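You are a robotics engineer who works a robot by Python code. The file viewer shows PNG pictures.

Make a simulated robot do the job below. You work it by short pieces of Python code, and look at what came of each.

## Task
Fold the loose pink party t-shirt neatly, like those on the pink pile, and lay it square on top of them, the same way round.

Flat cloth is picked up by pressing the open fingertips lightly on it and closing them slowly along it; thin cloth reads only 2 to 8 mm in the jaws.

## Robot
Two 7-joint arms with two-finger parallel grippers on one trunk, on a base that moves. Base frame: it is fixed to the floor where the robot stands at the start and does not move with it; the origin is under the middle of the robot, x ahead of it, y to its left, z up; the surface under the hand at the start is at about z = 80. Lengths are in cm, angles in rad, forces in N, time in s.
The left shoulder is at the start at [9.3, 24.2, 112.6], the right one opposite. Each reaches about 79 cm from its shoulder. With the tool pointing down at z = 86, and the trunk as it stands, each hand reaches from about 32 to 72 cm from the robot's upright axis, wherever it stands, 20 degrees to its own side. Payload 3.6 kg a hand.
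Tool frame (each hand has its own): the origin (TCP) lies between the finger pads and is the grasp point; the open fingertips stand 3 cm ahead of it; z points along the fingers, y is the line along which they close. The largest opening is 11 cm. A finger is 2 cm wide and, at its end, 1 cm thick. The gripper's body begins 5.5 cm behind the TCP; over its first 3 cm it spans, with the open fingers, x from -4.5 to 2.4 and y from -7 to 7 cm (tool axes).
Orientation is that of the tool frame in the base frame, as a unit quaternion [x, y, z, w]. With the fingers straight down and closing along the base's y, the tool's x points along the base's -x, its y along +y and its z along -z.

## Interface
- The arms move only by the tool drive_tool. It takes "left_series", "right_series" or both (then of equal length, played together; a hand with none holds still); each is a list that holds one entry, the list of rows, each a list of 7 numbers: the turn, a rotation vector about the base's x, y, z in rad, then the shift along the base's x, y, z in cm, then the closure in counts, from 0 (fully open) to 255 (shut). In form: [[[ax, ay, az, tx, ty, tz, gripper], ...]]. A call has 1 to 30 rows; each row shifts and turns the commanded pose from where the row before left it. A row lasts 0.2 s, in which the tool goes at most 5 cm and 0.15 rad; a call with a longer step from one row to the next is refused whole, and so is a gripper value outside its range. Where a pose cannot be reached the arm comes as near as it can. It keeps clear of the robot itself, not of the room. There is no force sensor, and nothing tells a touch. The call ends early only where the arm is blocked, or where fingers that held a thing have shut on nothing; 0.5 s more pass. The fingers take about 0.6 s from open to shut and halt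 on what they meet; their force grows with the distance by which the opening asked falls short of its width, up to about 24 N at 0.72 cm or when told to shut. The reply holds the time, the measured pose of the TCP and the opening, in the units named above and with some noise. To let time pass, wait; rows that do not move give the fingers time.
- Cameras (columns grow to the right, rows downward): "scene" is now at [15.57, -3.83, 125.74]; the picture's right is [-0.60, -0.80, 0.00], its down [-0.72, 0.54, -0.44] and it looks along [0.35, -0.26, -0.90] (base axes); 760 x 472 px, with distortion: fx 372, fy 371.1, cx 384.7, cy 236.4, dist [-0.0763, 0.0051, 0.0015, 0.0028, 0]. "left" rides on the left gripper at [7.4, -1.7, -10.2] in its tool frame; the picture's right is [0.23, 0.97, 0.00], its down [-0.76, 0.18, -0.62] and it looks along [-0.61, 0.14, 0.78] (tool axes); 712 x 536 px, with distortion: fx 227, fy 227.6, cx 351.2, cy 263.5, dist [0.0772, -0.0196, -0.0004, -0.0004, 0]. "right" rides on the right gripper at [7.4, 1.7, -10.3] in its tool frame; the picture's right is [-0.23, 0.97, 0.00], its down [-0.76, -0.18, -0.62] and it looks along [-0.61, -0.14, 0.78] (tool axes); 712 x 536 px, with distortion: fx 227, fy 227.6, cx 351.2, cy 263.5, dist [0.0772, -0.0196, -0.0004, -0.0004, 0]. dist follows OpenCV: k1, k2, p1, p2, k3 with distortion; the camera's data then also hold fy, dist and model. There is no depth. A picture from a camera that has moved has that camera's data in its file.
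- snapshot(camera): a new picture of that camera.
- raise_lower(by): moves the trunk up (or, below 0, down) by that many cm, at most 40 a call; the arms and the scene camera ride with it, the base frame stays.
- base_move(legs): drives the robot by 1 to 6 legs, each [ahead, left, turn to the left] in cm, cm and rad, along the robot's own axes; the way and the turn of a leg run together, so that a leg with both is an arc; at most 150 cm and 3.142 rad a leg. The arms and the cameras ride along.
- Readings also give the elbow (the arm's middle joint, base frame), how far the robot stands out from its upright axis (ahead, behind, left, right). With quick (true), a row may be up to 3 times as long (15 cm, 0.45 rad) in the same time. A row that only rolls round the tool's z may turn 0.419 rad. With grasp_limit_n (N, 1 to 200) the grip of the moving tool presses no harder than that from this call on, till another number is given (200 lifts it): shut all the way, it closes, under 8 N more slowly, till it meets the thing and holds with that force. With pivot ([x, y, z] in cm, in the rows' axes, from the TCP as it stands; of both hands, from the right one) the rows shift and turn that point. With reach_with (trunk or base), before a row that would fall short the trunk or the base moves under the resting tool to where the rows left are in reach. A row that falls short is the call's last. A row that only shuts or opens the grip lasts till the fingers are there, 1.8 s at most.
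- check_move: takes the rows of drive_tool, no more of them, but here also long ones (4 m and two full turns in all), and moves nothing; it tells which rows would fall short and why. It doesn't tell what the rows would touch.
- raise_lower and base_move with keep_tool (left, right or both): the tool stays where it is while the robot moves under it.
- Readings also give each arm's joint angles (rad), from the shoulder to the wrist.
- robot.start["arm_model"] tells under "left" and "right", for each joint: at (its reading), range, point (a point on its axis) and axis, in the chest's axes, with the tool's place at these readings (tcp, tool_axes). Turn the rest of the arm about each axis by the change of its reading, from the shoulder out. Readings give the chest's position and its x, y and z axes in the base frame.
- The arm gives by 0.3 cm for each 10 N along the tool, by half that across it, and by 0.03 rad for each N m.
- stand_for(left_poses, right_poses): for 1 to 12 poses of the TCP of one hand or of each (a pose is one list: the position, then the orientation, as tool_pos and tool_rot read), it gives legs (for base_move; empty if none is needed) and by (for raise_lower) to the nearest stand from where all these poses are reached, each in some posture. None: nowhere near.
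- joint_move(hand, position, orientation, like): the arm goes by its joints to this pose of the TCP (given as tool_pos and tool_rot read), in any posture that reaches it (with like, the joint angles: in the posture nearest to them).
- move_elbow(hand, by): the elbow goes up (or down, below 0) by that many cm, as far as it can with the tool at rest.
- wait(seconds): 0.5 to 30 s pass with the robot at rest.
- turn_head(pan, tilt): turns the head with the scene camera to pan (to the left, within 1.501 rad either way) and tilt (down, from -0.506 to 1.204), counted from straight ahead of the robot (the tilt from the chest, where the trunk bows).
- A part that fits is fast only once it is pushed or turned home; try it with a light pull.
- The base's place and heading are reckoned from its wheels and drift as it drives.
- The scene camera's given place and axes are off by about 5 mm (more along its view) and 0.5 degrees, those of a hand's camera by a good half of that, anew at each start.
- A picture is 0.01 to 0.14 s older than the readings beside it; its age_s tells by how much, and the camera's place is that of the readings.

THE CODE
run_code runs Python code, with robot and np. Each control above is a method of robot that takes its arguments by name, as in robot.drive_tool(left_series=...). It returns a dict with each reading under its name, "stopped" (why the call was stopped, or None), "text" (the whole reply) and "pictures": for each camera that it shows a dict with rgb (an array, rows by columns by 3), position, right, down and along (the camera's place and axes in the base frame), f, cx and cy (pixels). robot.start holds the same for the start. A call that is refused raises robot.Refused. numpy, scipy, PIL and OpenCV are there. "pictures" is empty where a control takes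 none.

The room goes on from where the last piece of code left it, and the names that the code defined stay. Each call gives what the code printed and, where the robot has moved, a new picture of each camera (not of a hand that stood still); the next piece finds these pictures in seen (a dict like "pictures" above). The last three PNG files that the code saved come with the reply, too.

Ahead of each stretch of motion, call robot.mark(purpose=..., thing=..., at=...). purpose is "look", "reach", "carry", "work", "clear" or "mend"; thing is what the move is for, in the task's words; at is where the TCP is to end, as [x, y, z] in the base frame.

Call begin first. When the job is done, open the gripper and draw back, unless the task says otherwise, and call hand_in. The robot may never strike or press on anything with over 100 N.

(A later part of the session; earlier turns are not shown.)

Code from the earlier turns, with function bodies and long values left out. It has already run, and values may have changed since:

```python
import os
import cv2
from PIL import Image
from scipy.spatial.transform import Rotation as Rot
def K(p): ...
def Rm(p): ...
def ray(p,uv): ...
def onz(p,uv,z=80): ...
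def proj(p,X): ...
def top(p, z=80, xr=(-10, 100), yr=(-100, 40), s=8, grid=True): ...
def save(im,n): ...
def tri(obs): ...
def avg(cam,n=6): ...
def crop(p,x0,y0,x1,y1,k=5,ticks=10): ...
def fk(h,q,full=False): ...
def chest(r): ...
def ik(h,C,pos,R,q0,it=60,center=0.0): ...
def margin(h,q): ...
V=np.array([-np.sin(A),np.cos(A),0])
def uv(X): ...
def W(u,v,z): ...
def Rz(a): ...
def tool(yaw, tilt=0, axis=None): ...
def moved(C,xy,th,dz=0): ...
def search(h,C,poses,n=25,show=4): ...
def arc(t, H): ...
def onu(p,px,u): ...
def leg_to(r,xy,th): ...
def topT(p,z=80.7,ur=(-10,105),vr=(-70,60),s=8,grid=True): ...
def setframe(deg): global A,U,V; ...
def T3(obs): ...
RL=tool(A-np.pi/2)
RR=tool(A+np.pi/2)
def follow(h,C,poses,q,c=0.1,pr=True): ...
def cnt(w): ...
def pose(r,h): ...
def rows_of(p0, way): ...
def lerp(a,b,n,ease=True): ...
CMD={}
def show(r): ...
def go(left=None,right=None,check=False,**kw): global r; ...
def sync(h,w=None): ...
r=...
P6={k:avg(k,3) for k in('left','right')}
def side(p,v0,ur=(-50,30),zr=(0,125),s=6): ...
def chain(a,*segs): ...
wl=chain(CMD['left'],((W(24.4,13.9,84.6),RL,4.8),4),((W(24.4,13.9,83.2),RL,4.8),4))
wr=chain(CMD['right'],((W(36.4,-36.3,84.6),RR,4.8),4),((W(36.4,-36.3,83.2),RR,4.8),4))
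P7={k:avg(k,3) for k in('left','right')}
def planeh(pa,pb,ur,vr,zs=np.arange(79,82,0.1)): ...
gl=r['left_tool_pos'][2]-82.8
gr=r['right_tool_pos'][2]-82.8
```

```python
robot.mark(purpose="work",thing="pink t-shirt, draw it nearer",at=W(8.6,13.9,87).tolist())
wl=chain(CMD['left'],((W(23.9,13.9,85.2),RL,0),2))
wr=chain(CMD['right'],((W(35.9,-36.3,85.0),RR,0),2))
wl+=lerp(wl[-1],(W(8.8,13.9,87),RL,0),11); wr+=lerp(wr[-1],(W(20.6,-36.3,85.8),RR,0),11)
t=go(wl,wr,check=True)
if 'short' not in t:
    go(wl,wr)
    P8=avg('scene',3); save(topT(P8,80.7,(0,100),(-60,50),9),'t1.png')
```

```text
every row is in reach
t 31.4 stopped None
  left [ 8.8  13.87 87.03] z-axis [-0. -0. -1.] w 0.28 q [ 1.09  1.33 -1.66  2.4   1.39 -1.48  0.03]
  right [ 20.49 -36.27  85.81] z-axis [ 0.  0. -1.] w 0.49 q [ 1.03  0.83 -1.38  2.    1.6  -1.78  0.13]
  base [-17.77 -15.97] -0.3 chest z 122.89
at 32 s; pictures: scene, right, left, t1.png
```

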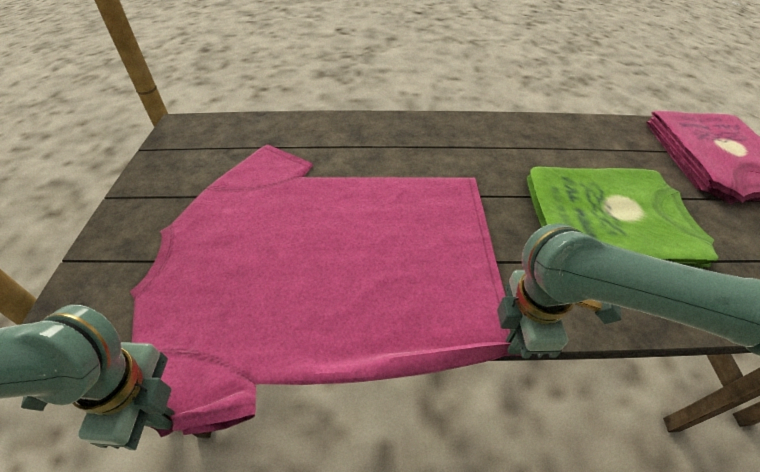

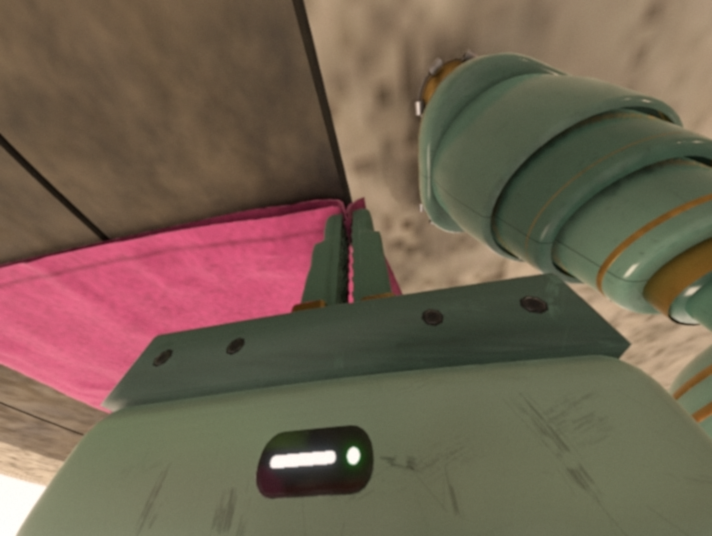

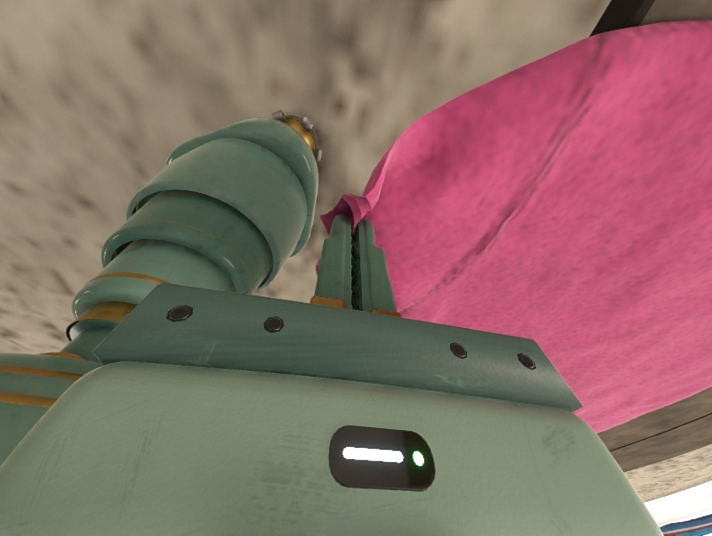

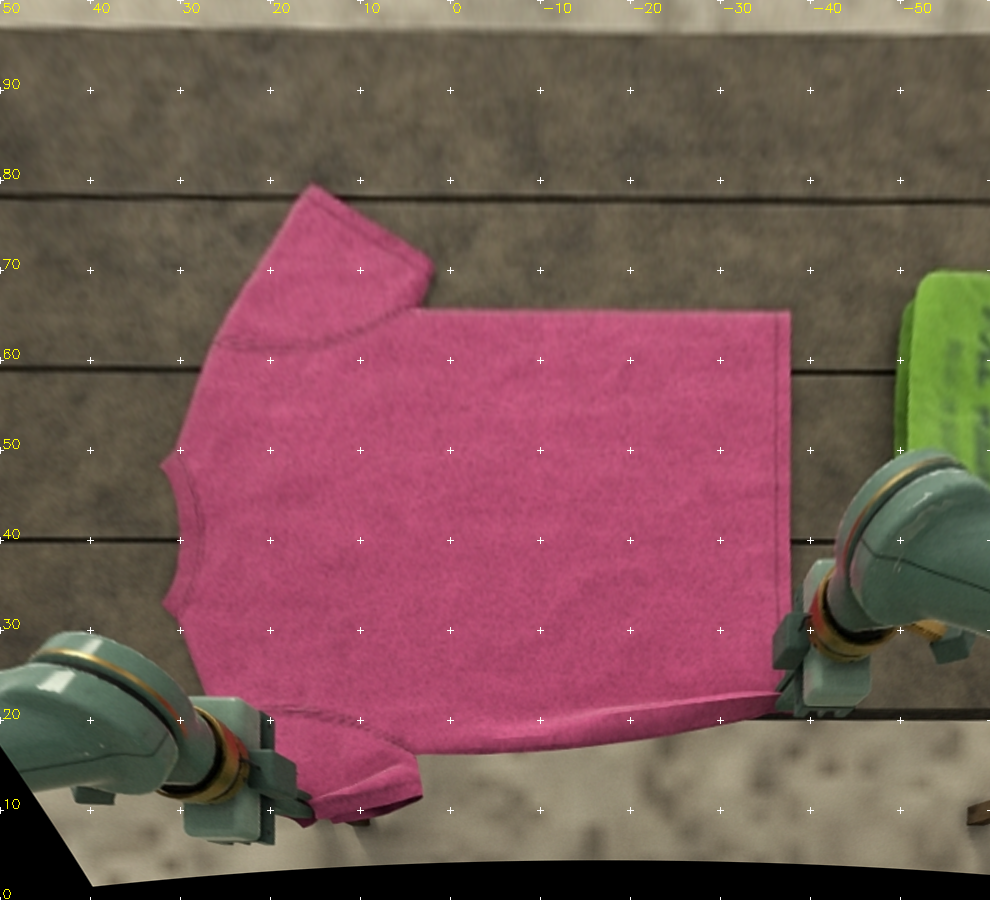

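```python
def tip(u,v,z,R,w=0): return (W(u,v,z)-3*R[:,2],R,w)
def tl(R,a): return Rot.from_rotvec(V*a).as_matrix()@R
wl=[];wr=[];n=12
for i in range(1,n+1):
    t=i/n; t=0.6*t+0.4*(3*t*t-2*t**3); h=np.sin(np.pi*t/2)
    wl.append(tip(8.8+18.2*t,13.9,84+14.7*h,tl(RL,0.2*t)))
    wr.append(tip(20.6+6.4*t,-36.3,82.8+5.7*h,tl(RR,0.3*t)))
t=go(wl,wr,check=True)
if 'short' not in t:
    robot.mark(purpose="work",thing="pink t-shirt, fold near side",at=W(44,13.9,85).tolist())
    go(wl,wr)
    r=robot.raise_lower(by=-10,keep_tool='both'); show(r)
```

```text
every row is in reach
t 34.8 stopped None
  left [ 27.55  13.88 101.67] z-axis [-0.2  -0.   -0.98] w 0.28 q [ 1.61  0.95 -1.54  1.71  2.37 -2.08 -0.1 ]
  right [ 27.78 -36.24  91.36] z-axis [-0.29 -0.   -0.96] w 0.49 q [ 1.29  0.63 -1.4   1.53  2.18 -2.07  0.  ]
  base [-17.77 -15.97] -0.3 chest z 122.88
t 37.0 stopped None
  left [ 27.52  13.9  101.69] z-axis [-0.2  -0.   -0.98] w 0.28 q [ 1.97  1.01 -1.58  1.83  2.71 -2.31  0.13]
  right [ 27.78 -36.31  91.42] z-axis [-0.29 -0.   -0.96] w 0.49 q [ 1.61  0.74 -1.44  1.77  2.48 -2.2   0.25]
  base [-17.77 -15.97] -0.3 chest z 113.04
at 37 s; pictures: scene, right, left
```

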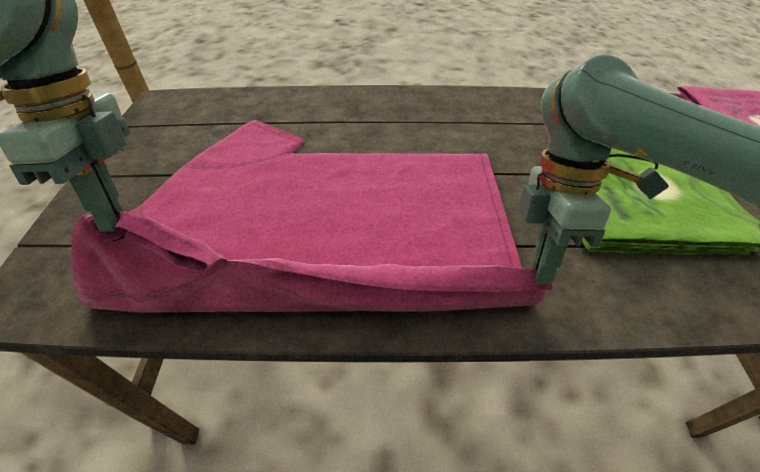

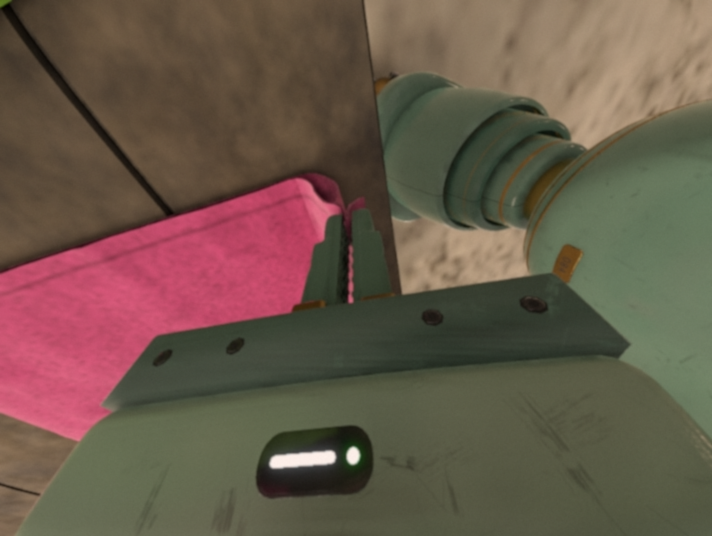

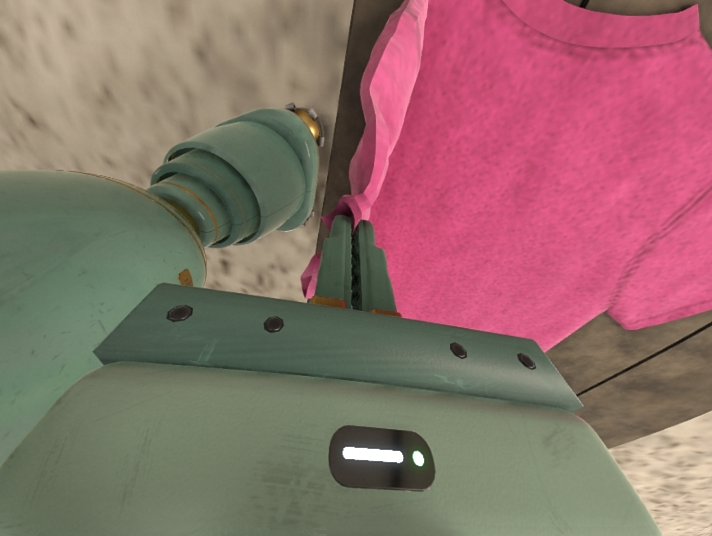

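```python
print(uv(onz(seen['scene'],[(486.5,154),(298,153),(256,120)],80.7)))
wl=[];wr=[];n=13
for i in range(1,n+1):
    t=i/n; t=0.6*t+0.4*(3*t*t-2*t**3); ph=np.pi*t/2
    d=0.75*np.sin(ph)+0.25*t; h=np.cos(ph)
    wl.append(tip(27+15.6*d,13.9,82.4+16.3*h,tl(RL,0.2+0.1*t)))
    wr.append(tip(27+4.0*d,-36.3,82.5+6.0*h,tl(RR,0.3+0.5*t)))
t=go(wl,wr,check=True)
if 'short' not in t:
    go(wl,wr)
    P9=avg('scene',3); save(topT(P9,81,(10,90),(-50,45),11),'t1.png')
```

```text
[[ 65.05 -37.73]
 [ 65.51   2.24]
 [ 79.07  14.62]]
right hand would fall short: row 10, 11, 12, 13 (row 10: joint 5 at its end (1 is at the shoulder); short by 0.8 cm and 0.052 rad; another posture of the arm reaches the last pose; with reach_with the robot looks for a place from which the rows are in reach)
at 37 s; pictures: scene
```

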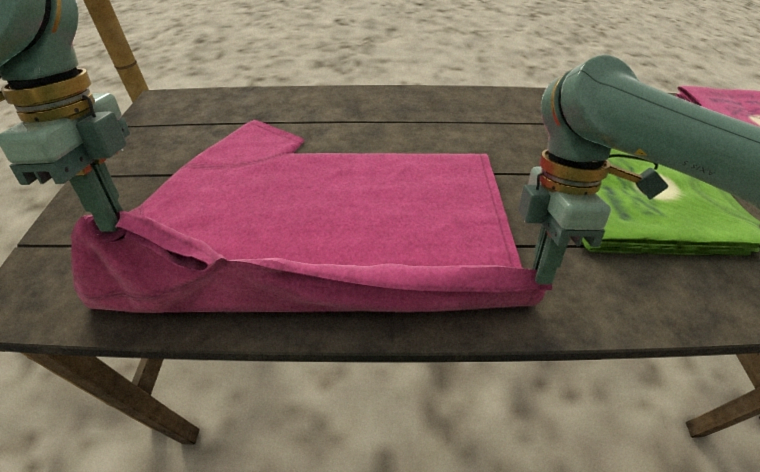

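```python
for tr in (0.35,0.3,0.22):
    wl=[];wr=[];n=13
    for i in range(1,n+1):
        t=i/n; t=0.6*t+0.4*(3*t*t-2*t**3); ph=np.pi*t/2
        d=0.75*np.sin(ph)+0.25*t; h=np.cos(ph)
        wl.append(tip(27+15.6*d,13.9,82.4+16.3*h,tl(RL,0.2+0.1*t)))
        wr.append(tip(27+4.0*d,-36.3,82.5+6.0*h,tl(RR,0.3+tr*t)))
    t=go(wl,wr,check=True)
    if 'short' not in t: break
if 'short' not in t:
    go(wl,wr)
    P9=avg('scene',3); save(topT(P9,81,(10,90),(-50,45),11),'t1.png')
```

```text
every row is in reach
t 41.0 stopped None
  left [43.38 13.85 85.33] z-axis [-0.29 -0.   -0.96] w 0.28 q [ 1.57  0.41 -1.43  0.65  2.25 -2.18 -0.57]
  right [ 32.77 -36.35  84.86] z-axis [-0.6  0.  -0.8] w 0.49 q [ 1.55  0.43 -1.59  1.06  2.77 -2.44  0.02]
  base [-17.77 -15.97] -0.3 chest z 113.03
at 41 s; pictures: scene, right, left, t1.png
```

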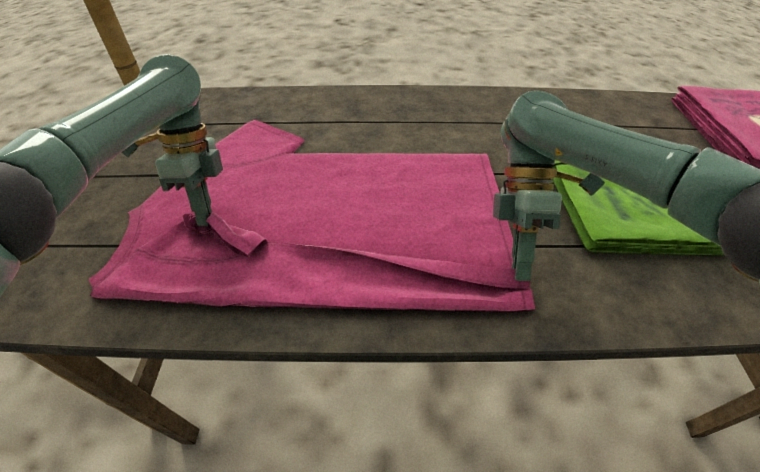

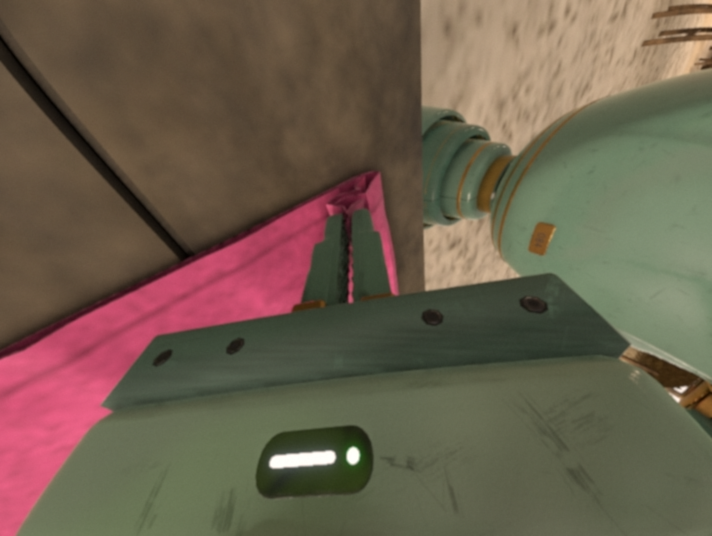

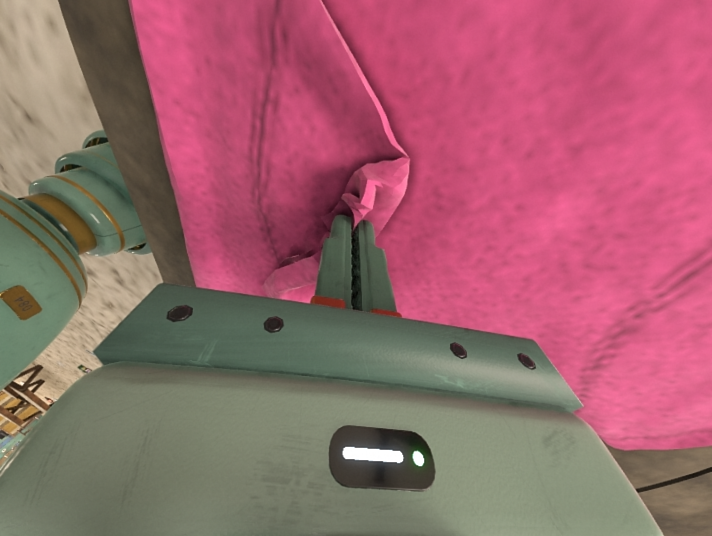

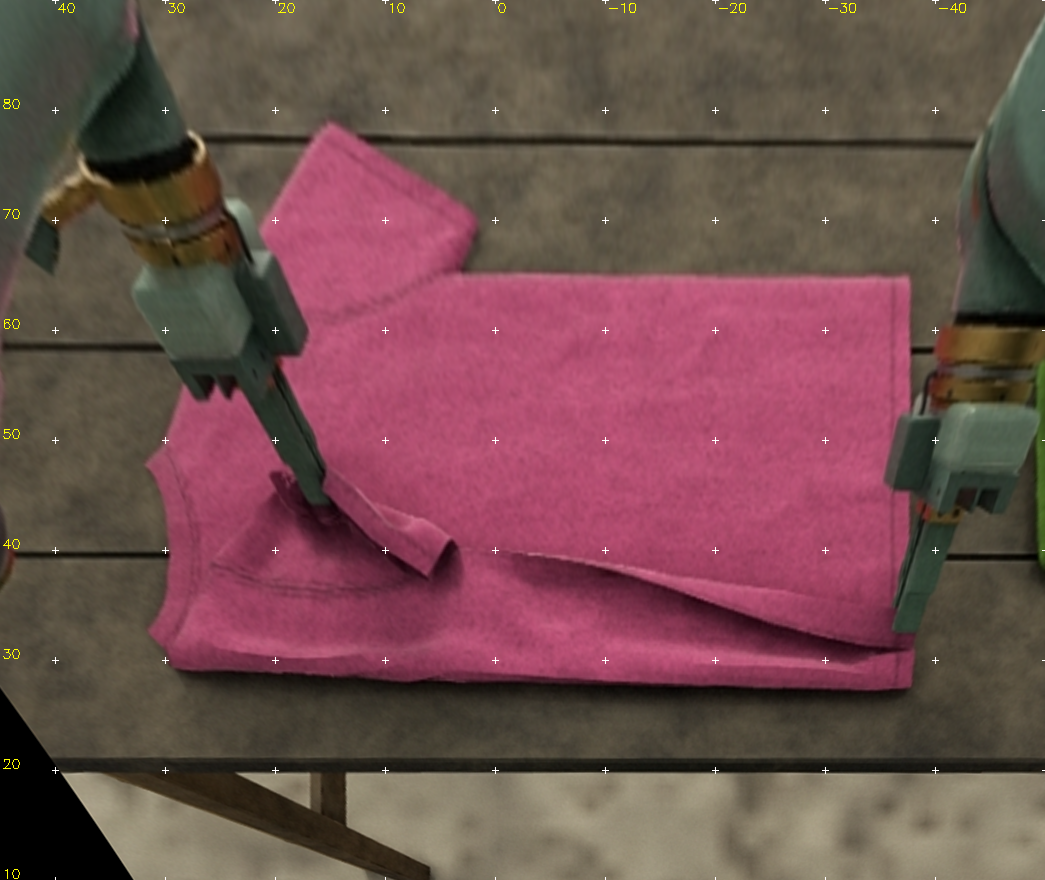

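```python
from scipy.interpolate import CubicSpline, PchipInterpolator
def spline(keys,n):
    k=np.array(keys,float); c=CubicSpline(np.linspace(0,1,len(k)),k,bc_type='natural')
    return c(np.linspace(0,1,n+1)[1:])
KL=[(42.6,82.4,.3),(38,88.5,.2),(31,93.3,.1),(23.5,94,0),(27,92.3,.1),(33,88.8,.2),(38,85,.28),(41,82.6,.3)]
KR=[(31,82.5,.65),(29,84.5,.5),(26,85.6,.35),(23.6,85.2,.25),(25,85,.35),(27,84.2,.5),(28.8,83.2,.6),(29.8,82.5,.63)]
wl=[tip(u,13.9,z,tl(RL,a)) for u,z,a in spline(KL,26)]
wr=[tip(u,-36.3,z,tl(RR,a)) for u,z,a in spline(KR,26)]
t=go(wl,wr,check=True)
if 'short' not in t:
    robot.mark(purpose="mend",thing="pink t-shirt, near fold",at=wl[-1][0].tolist())
    go(wl,wr)
    P9=avg('scene',3); save(topT(P9,81.3,(10,90),(-50,45),11),'t1.png')
```

```text
every row is in reach
t 47.0 stopped None
  left [41.81 13.87 85.47] z-axis [-0.3  -0.   -0.95] w 0.28 q [ 1.56  0.5  -1.44  0.83  2.28 -2.19 -0.47]
  right [ 31.51 -36.24  84.92] z-axis [-0.59 -0.   -0.81] w 0.45 q [ 1.55  0.49 -1.59  1.18  2.73 -2.37  0.04]
  base [-17.77 -15.97] -0.3 chest z 113.03
at 47 s; pictures: scene, right, left, t1.png
```

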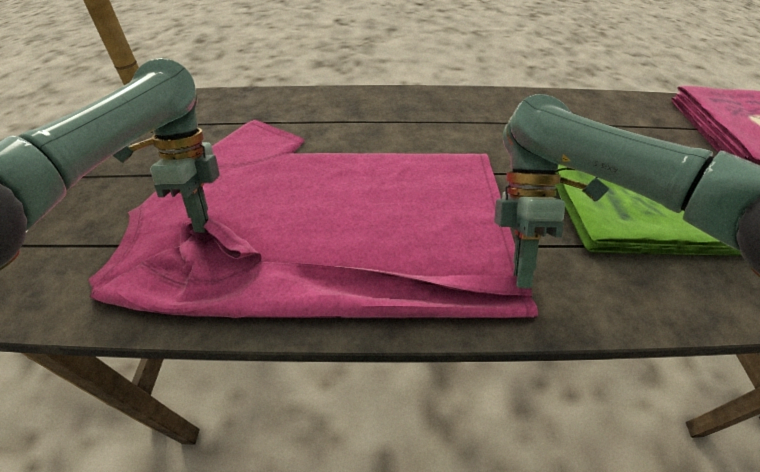

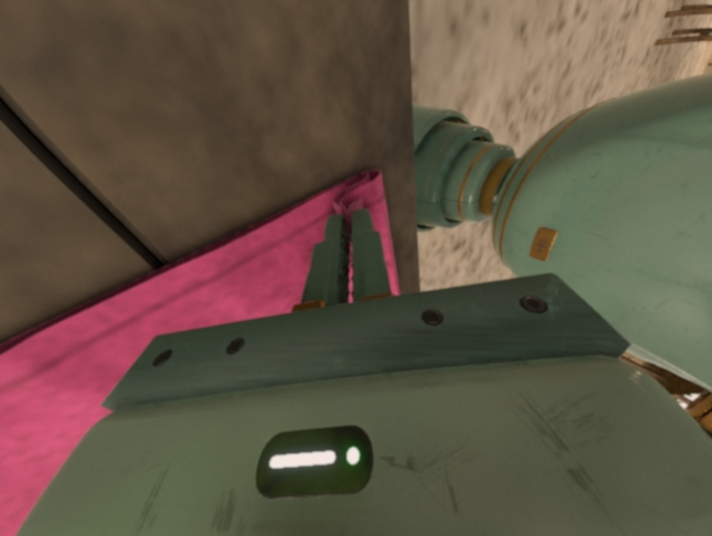

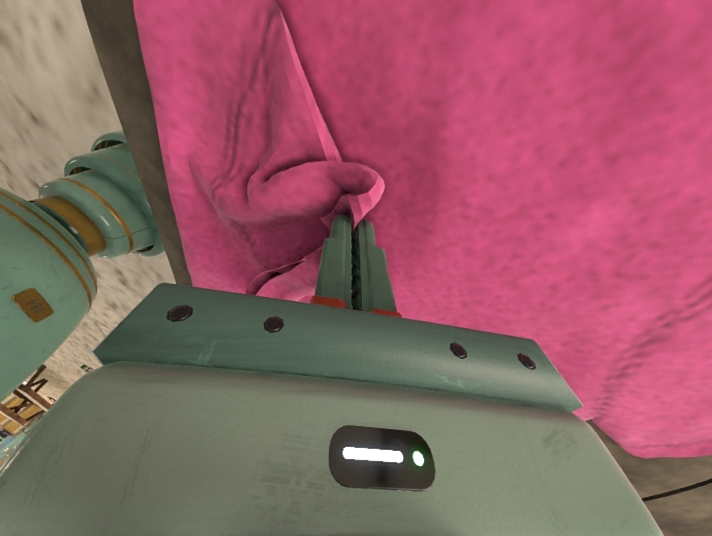

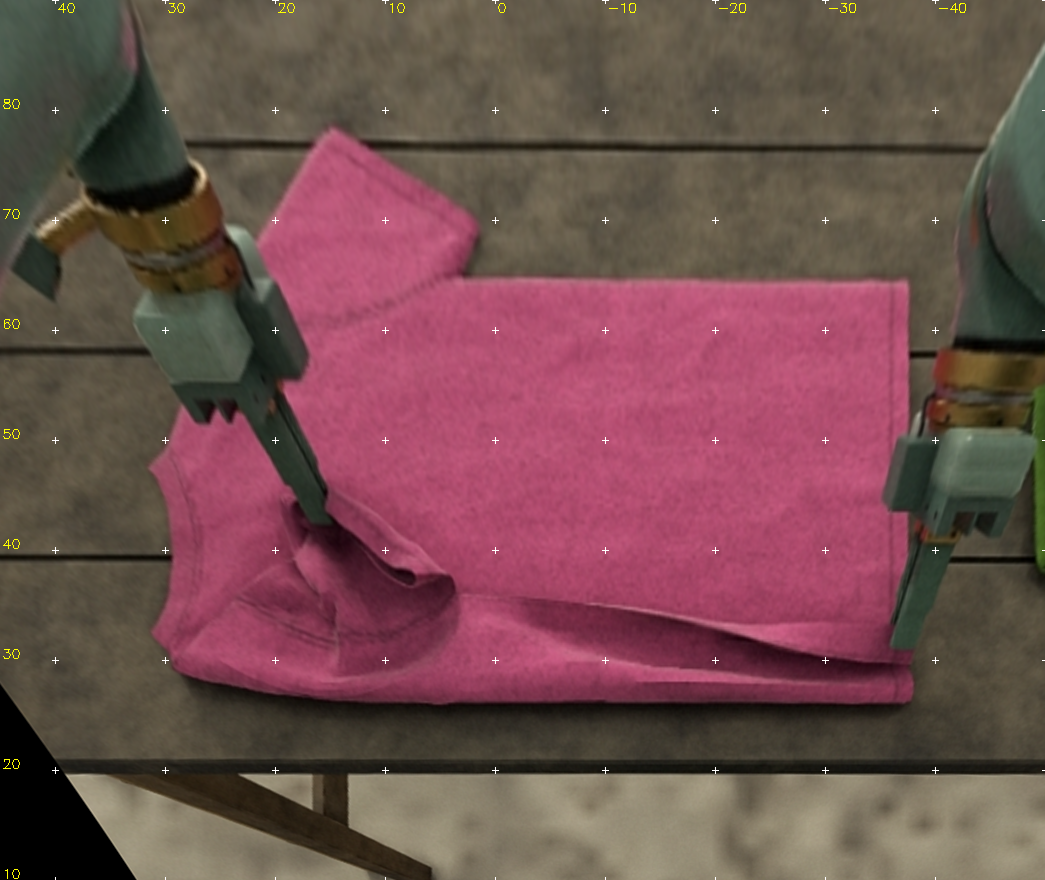

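```python
KL=[(41,82.6,.3),(37.5,90,.2),(28.5,95.6,.1),(17.5,95,0.08)]
KR=[(29.8,82.5,.63),(28.6,84.5,.5),(26.2,85.6,.35),(23.3,85.0,.22)]
wl=[tip(u,13.9,z,tl(RL,a)) for u,z,a in spline(KL,12)]
wr=[tip(u,-36.3,z,tl(RR,a)) for u,z,a in spline(KR,12)]
t=go(wl,wr,check=True)
if 'short' not in t:
    robot.mark(purpose="mend",thing="pink t-shirt, near fold at the shoulder",at=W(42.3,13.9,85.4).tolist())
    go(wl,wr)
    save(topT(seen['scene'] if False else avg('scene',2),81,(10,90),(-50,45),11),'t1.png')
```

```text
every row is in reach
t 50.1 stopped None
  left [17.64 13.84 98.01] z-axis [-0.08 -0.01 -1.  ] w 0.28 q [ 1.85  1.3  -1.48  2.34  2.5  -2.12  0.21]
  right [ 23.89 -36.26  87.92] z-axis [-0.22  0.   -0.98] w 0.45 q [ 1.5   0.83 -1.43  1.99  2.27 -2.07  0.28]
  base [-17.77 -15.97] -0.3 chest z 113.0
at 50 s; pictures: scene, right, left, t1.png
```

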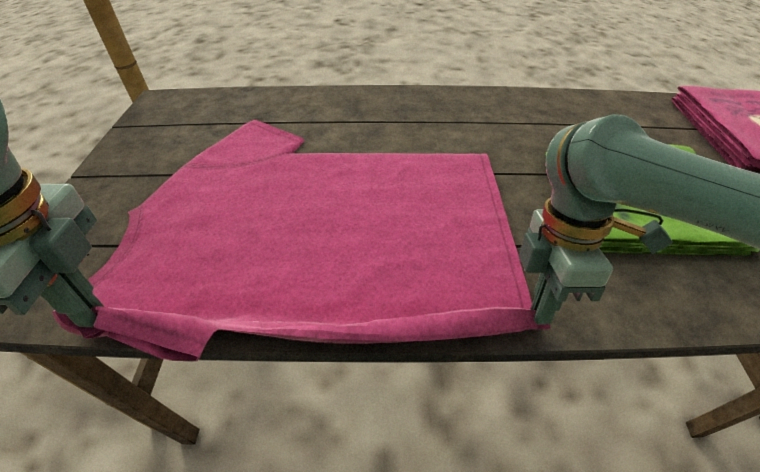

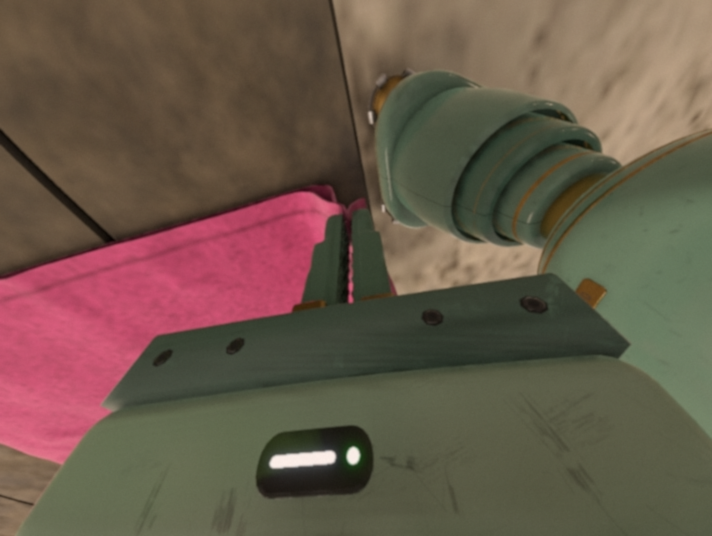

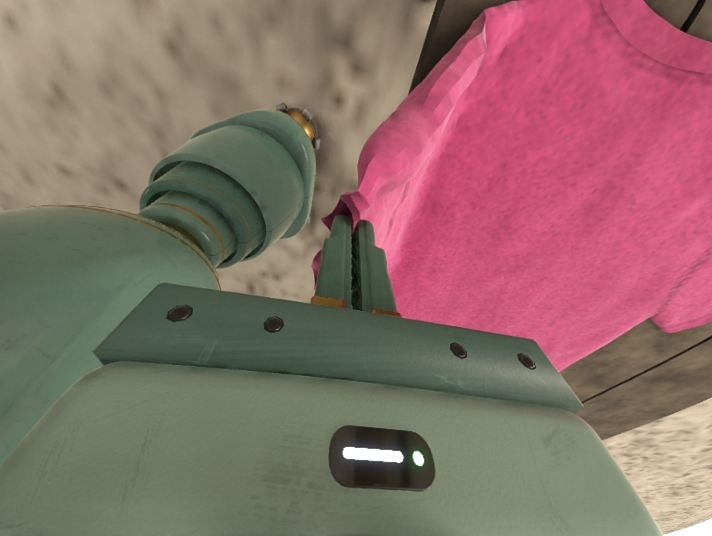

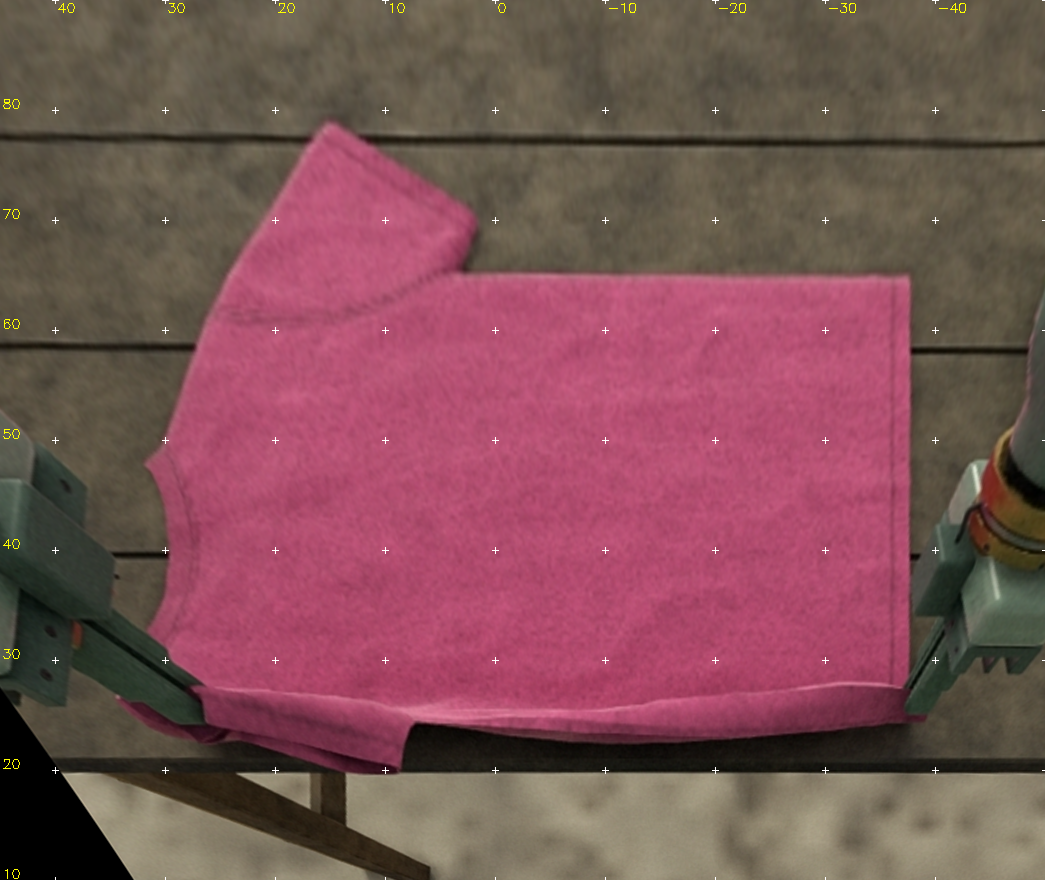

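```python
print(uv(onz(seen['left'],[(488,10)],81.3)))
KL=[(17.5,95,0.08),(23,95.2,.08),(29,94.4,.12),(34.5,91.8,.2),(38.8,87.4,.27),(41.3,82.6,.3)]
KR=[(23.3,85.0,.22),(24.6,85.1,.3),(26,84.8,.42),(27.5,84.1,.53),(28.8,83.3,.6),(29.8,82.5,.63)]
wl=[tip(u,13.9,z,tl(RL,a)) for u,z,a in spline(KL,15)]
wr=[tip(u,-36.3,z,tl(RR,a)) for u,z,a in spline(KR,15)]
t=go(wl,wr,check=True)
if 'short' not in t:
    go(wl,wr)
    P9=avg('scene',3); save(topT(P9,81.3,(10,90),(-50,45),11),'t1.png')
```

```text
[[23.96 26.91]]
every row is in reach
t 54.4 stopped None
  left [42.06 13.82 85.52] z-axis [-0.29 -0.   -0.96] w 0.28 q [ 1.57  0.49 -1.43  0.82  2.28 -2.19 -0.48]
  right [ 31.51 -36.32  84.96] z-axis [-0.58  0.   -0.81] w 0.45 q [ 1.55  0.49 -1.58  1.19  2.72 -2.37  0.04]
  base [-17.77 -15.97] -0.3 chest z 113.0
at 55 s; pictures: scene, right, left, t1.png
```

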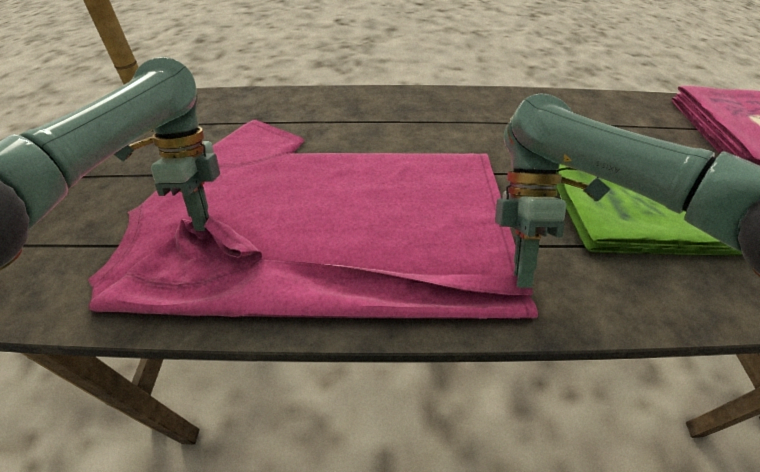

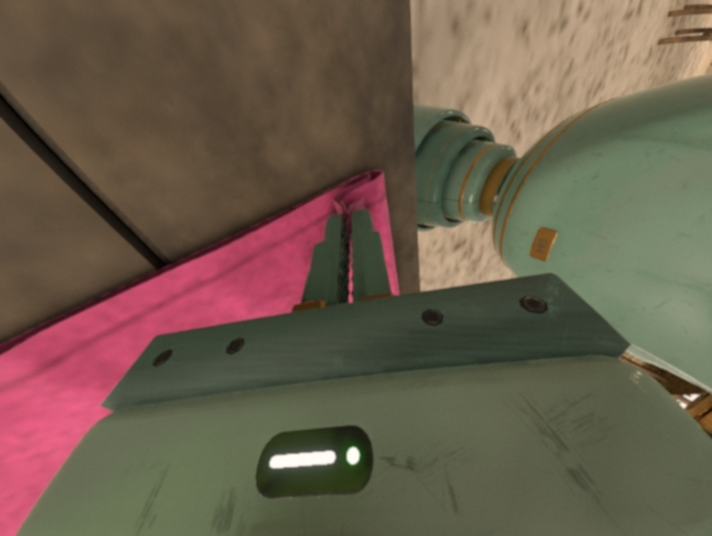

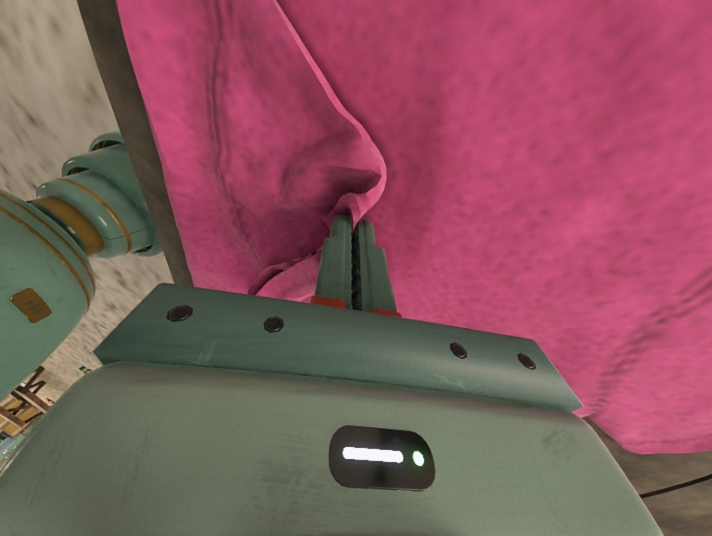

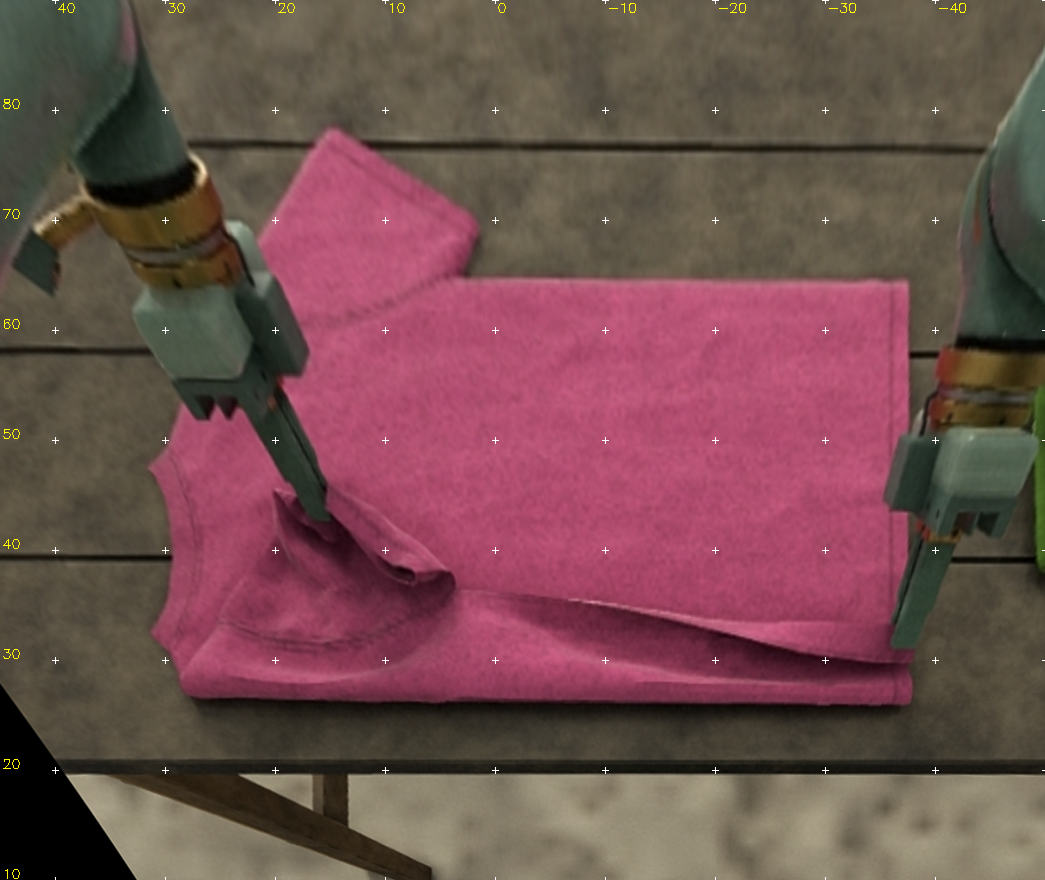

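```python
robot.mark(purpose="clear",thing="pink t-shirt, near flap",at=W(44,13.9,94).tolist())
KL=[(42.2,82.6,.24,1.5),(42.8,82.6,.2,3),(43.4,82.6,.17,3.2),(44.5,82.6,.12,3.2),(46,82.6,.05,3.2),(47.5,82.7,0,3.2),(48.8,83.2,-.05,3.2),(49.3,85,-.08,3.2),(49,88,-.08,4),(48,91,-.08,4.6)]
KR=[(30.0,82.6,.6,1.5),(30.3,82.6,.55,3),(31,82.6,.48,3.2),(32.5,82.5,.38,3.2),(34.3,82.4,.26,3.2),(36.2,82.4,.15,3.2),(38,82.6,.05,3.2),(39.5,84.5,0,3.2),(40.5,88,0,4),(41,91,0,4.6)]
wl=[tip(u,13.9,z,tl(RL,a),w) for u,z,a,w in KL]
wr=[tip(u,-36.3,z,tl(RR,a),w) for u,z,a,w in KR]
t=go(wl,wr,check=True)
if 'short' not in t:
    go(wl,wr)
    P9=avg('scene',3); save(topT(P9,81.3,(10,90),(-50,45),11),'t1.png')
```

```text
every row is in reach
t 57.0 stopped None
  left [47.68 13.87 94.05] z-axis [ 0.08 -0.   -1.  ] w 4.58 q [ 1.68  0.59 -1.36  1.02  2.02 -1.94 -0.53]
  right [ 40.93 -36.3   93.95] z-axis [ 0.  0. -1.] w 4.58 q [ 1.62  0.56 -1.3   1.39  2.14 -2.14 -0.04]
  base [-17.78 -15.97] -0.3 chest z 113.01
at 57 s; pictures: scene, right, left, t1.png
```

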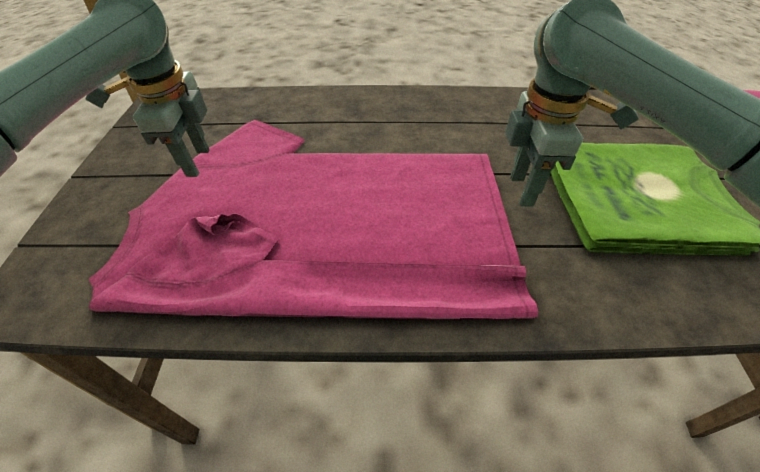

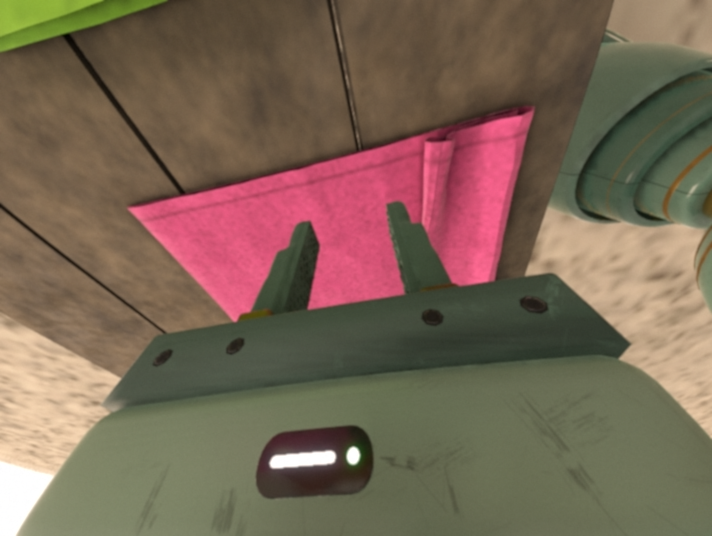

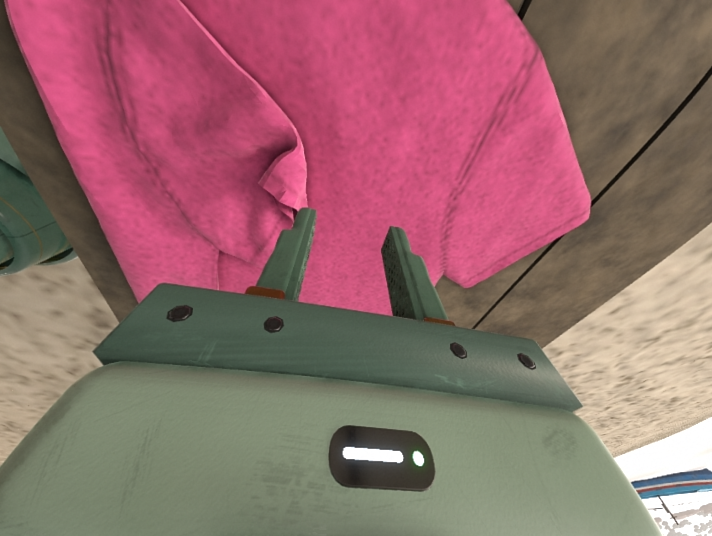

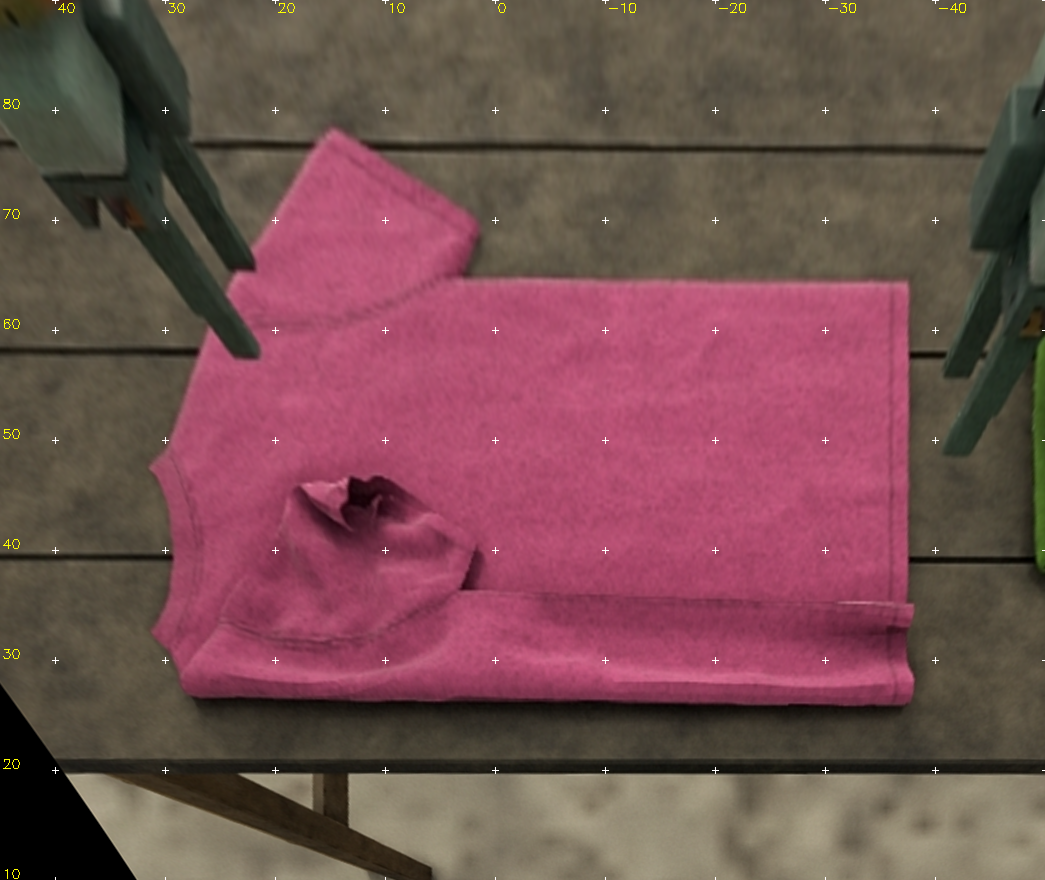

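```python
P10={k:avg(k,3) for k in('left','right','scene')}
save(np.hstack([crop(P10['left'],220,110,340,260,5),crop(P10['scene'],175,190,275,265,10)]),'c1.png')
print(T3([(P10['left'],(259,182)),(P10['scene'],(211,233))]))
print(T3([(P10['left'],(301,146)),(P10['scene'],(194,219))]))
save(np.hstack([topT(P10['left'],80.8,(20,85),(-5,35),12),topT(P10['right'],80.8,(20,85),(-50,-20),12)]),'t1.png')
```

```text
(array([40.54, 12.4 , 83.08]), [array([-0.2, -0.3]), array([ 0.2, -0.1])])
(array([43.77, 16.24, 83.23]), [array([-1.5, -2.5]), array([ 1. , -0.7])])
at 57 s; pictures: c1.png, t1.png
```

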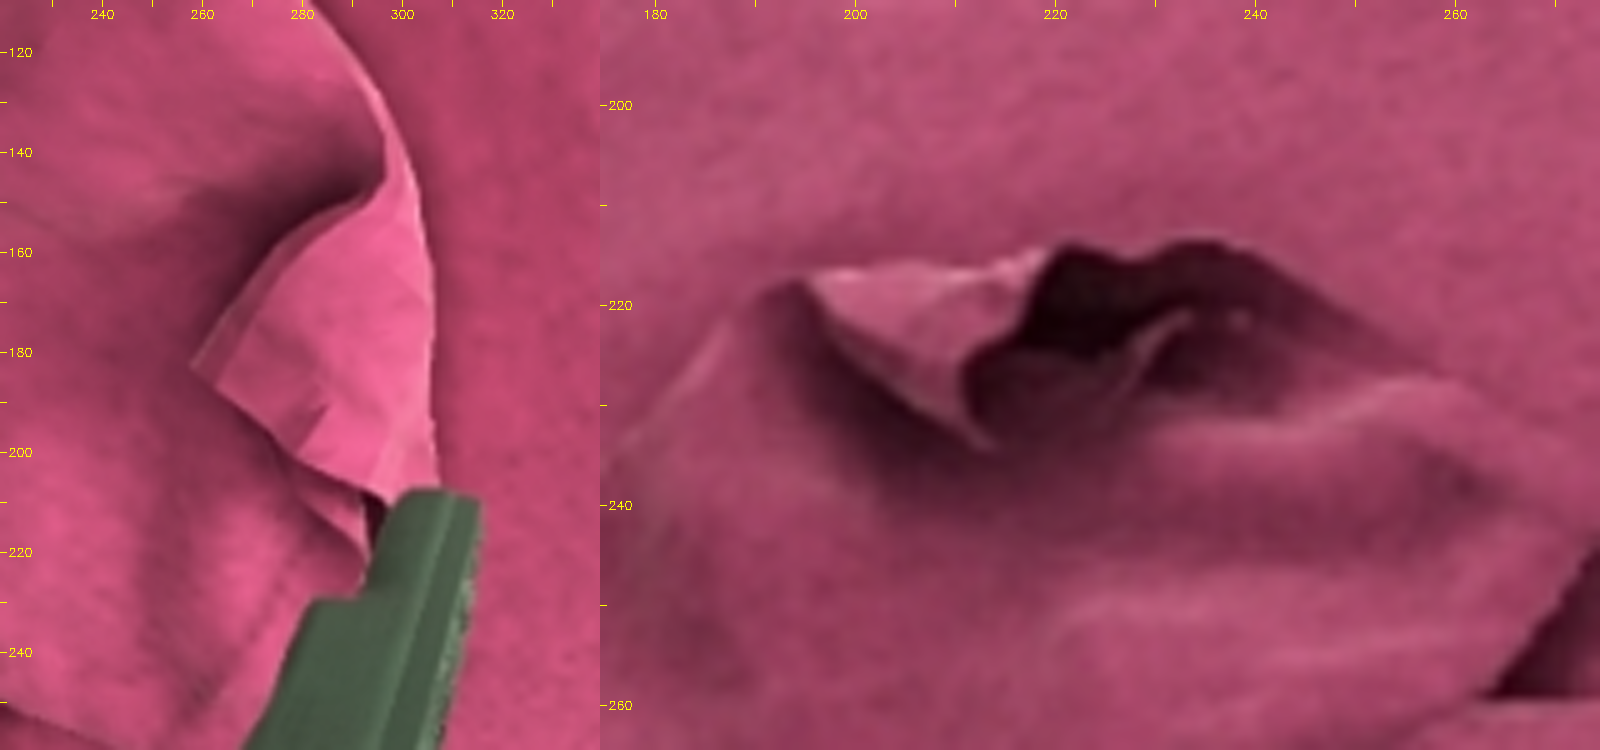

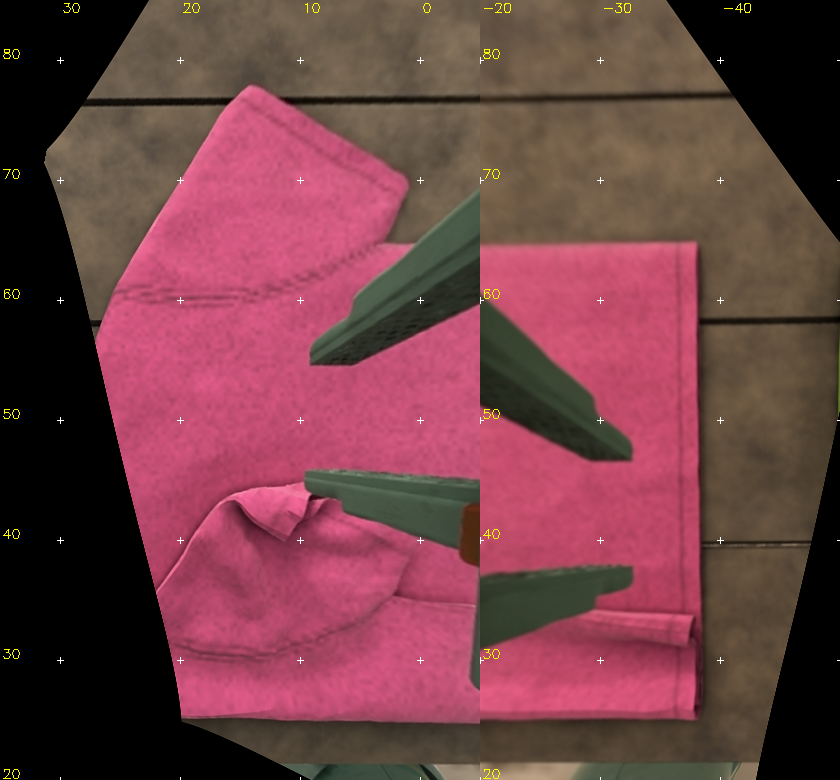

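```python
fs=sorted(os.listdir('pics')); print(fs)
im=Image.open('pics/'+[f for f in fs if f.endswith('png')][-1]); print(im.info)
```

```text
['000_left.json', '000_left.png', '000_right.json', '000_right.png', '000_scene.json', '000_scene.png', '001_left.json', '001_left.png', '001_right.json', '001_right.png', '001_scene.json', '001_scene.png', '003_scene.json', '003_scene.png', '004_left.json', '004_left.png', '004_right.json', '004_right.png', '004_scene.json', '004_scene.png', '005_scene.json', '005_scene.png', '006_scene.json', '006_scene.png', '007_scene.json', '007_scene.png', '008_scene.json', '008_scene.png', '009_scene.json', '009_scene.png', '010_scene.json', '010_scene.png', '017_left.json', '017_left.png', '017_right.json', '017_right.png', '017_scene.json', '017_scene.png', '019_left.json', '019_left.png', '019_right.json', '019_right.png', '019_scene.json', '019_scene.png', '021_scene.json', '021_scene.png', '022_left.json', '022_left.png', '022_right.json', '022_right.png', '022_scene.json', '022_scene.png', '025_scene.json', '025_scene.png', '026_scene.json', '026_scene.png', '027_scene.json', '027_scene.png', '028_left.json', '028_left.png', '028_right.json', '028_right.png', '028_scene.json', '028_scene.png', '029_scene.json', '029_scene.png', '030_scene.json', '030_scene.png', '031_scene.json', '031_scene.png', '032_scene.json', '032_scene.png', '033_scene.json', '033_scene.png', '034_scene.json', '034_scene.png', '035_scene.json', '035_scene.png', '036_scene.json', '036_scene.png', '040_left.json', '040_left.png', '040_right.json', '040_right.png', '040_scene.json', '040_scene.png', '041_left.json', '041_left.png', '042_left.json', '042_left.png', '043_left.json', '043_left.png', '044_right.json', '044_right.png', '045_right.json', '045_right.png',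 '046_right.json', '046_right.png', '048_left.json', '048_left.png', '048_right.json', '048_right.png', '048_scene.json', '048_scene.png', '049_left.json', '049_left.png', '050_left.json', '050_left.png', '051_left.json', '051_left.png', '052_right.json', '052_right.png', '053_right.json', '053_right.png', '054_right.json', '054_right.png', '057_left.json', '057_left.png', '057_right.json', '057_right.png', '057_scene.json', '057_scene.png', '060_scene.json', '060_scene.png', '061_scene.json', '061_scene.png', '062_scene.json', '062_scene.png', '063_left.json', '063_left.png', '063_right.json', '063_right.png', '063_scene.json', '063_scene.png', '067_left.json', '067_left.png', '067_right.json', '067_right.png', '067_scene.json', '067_scene.png', '069_left.json', '069_left.png', '069_right.json', '069_right.png', '069_scene.json', '069_scene.png', '072_scene.json', '072_scene.png', '073_scene.json', '073_scene.png', '074_scene.json', '074_scene.png', '075_left.json', '075_left.png', '075_right.json', '075_right.png', '075_scene.json', '075_scene.png', '078_scene.json', '078_scene.png', '079_scene.json', '079_scene.png', '080_scene.json', '080_scene.png', '081_left.json', '081_left.png', '081_right.json', '081_right.png', '081_scene.json', '081_scene.png', '084_scene.json', '084_scene.png', '085_scene.json', '085_scene.png', '086_left.json', '086_left.png', '086_right.json', '086_right.png', '086_scene.json', '086_scene.png', '089_scene.json', '089_scene.png', '090_scene.json', '090_scene.png', '091_scene.json', '091_scene.png', '092_left.json', '092_left.png', '092_right.json', '092_right.png', '092_scene.json', '092_scene.png', '095_scene.json', '095_scene.png', '096_scene.json', '096_scene.png', '097_scene.json', '097_scene.png', '098_left.json', '098_left.png', '098_right.json',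 '098_right.png', '098_scene.json', '098_scene.png', '099_left.json', '099_left.png', '100_left.json', '100_left.png', '101_left.json', '101_left.png', '102_right.json', '102_right.png', '103_right.json', '103_right.png', '104_right.json', '104_right.png', '105_scene.json', '105_scene.png', '106_scene.json', '106_scene.png', '107_scene.json', '107_scene.png']
{}
at 57 s; pictures: none, as the robot has not moved
```

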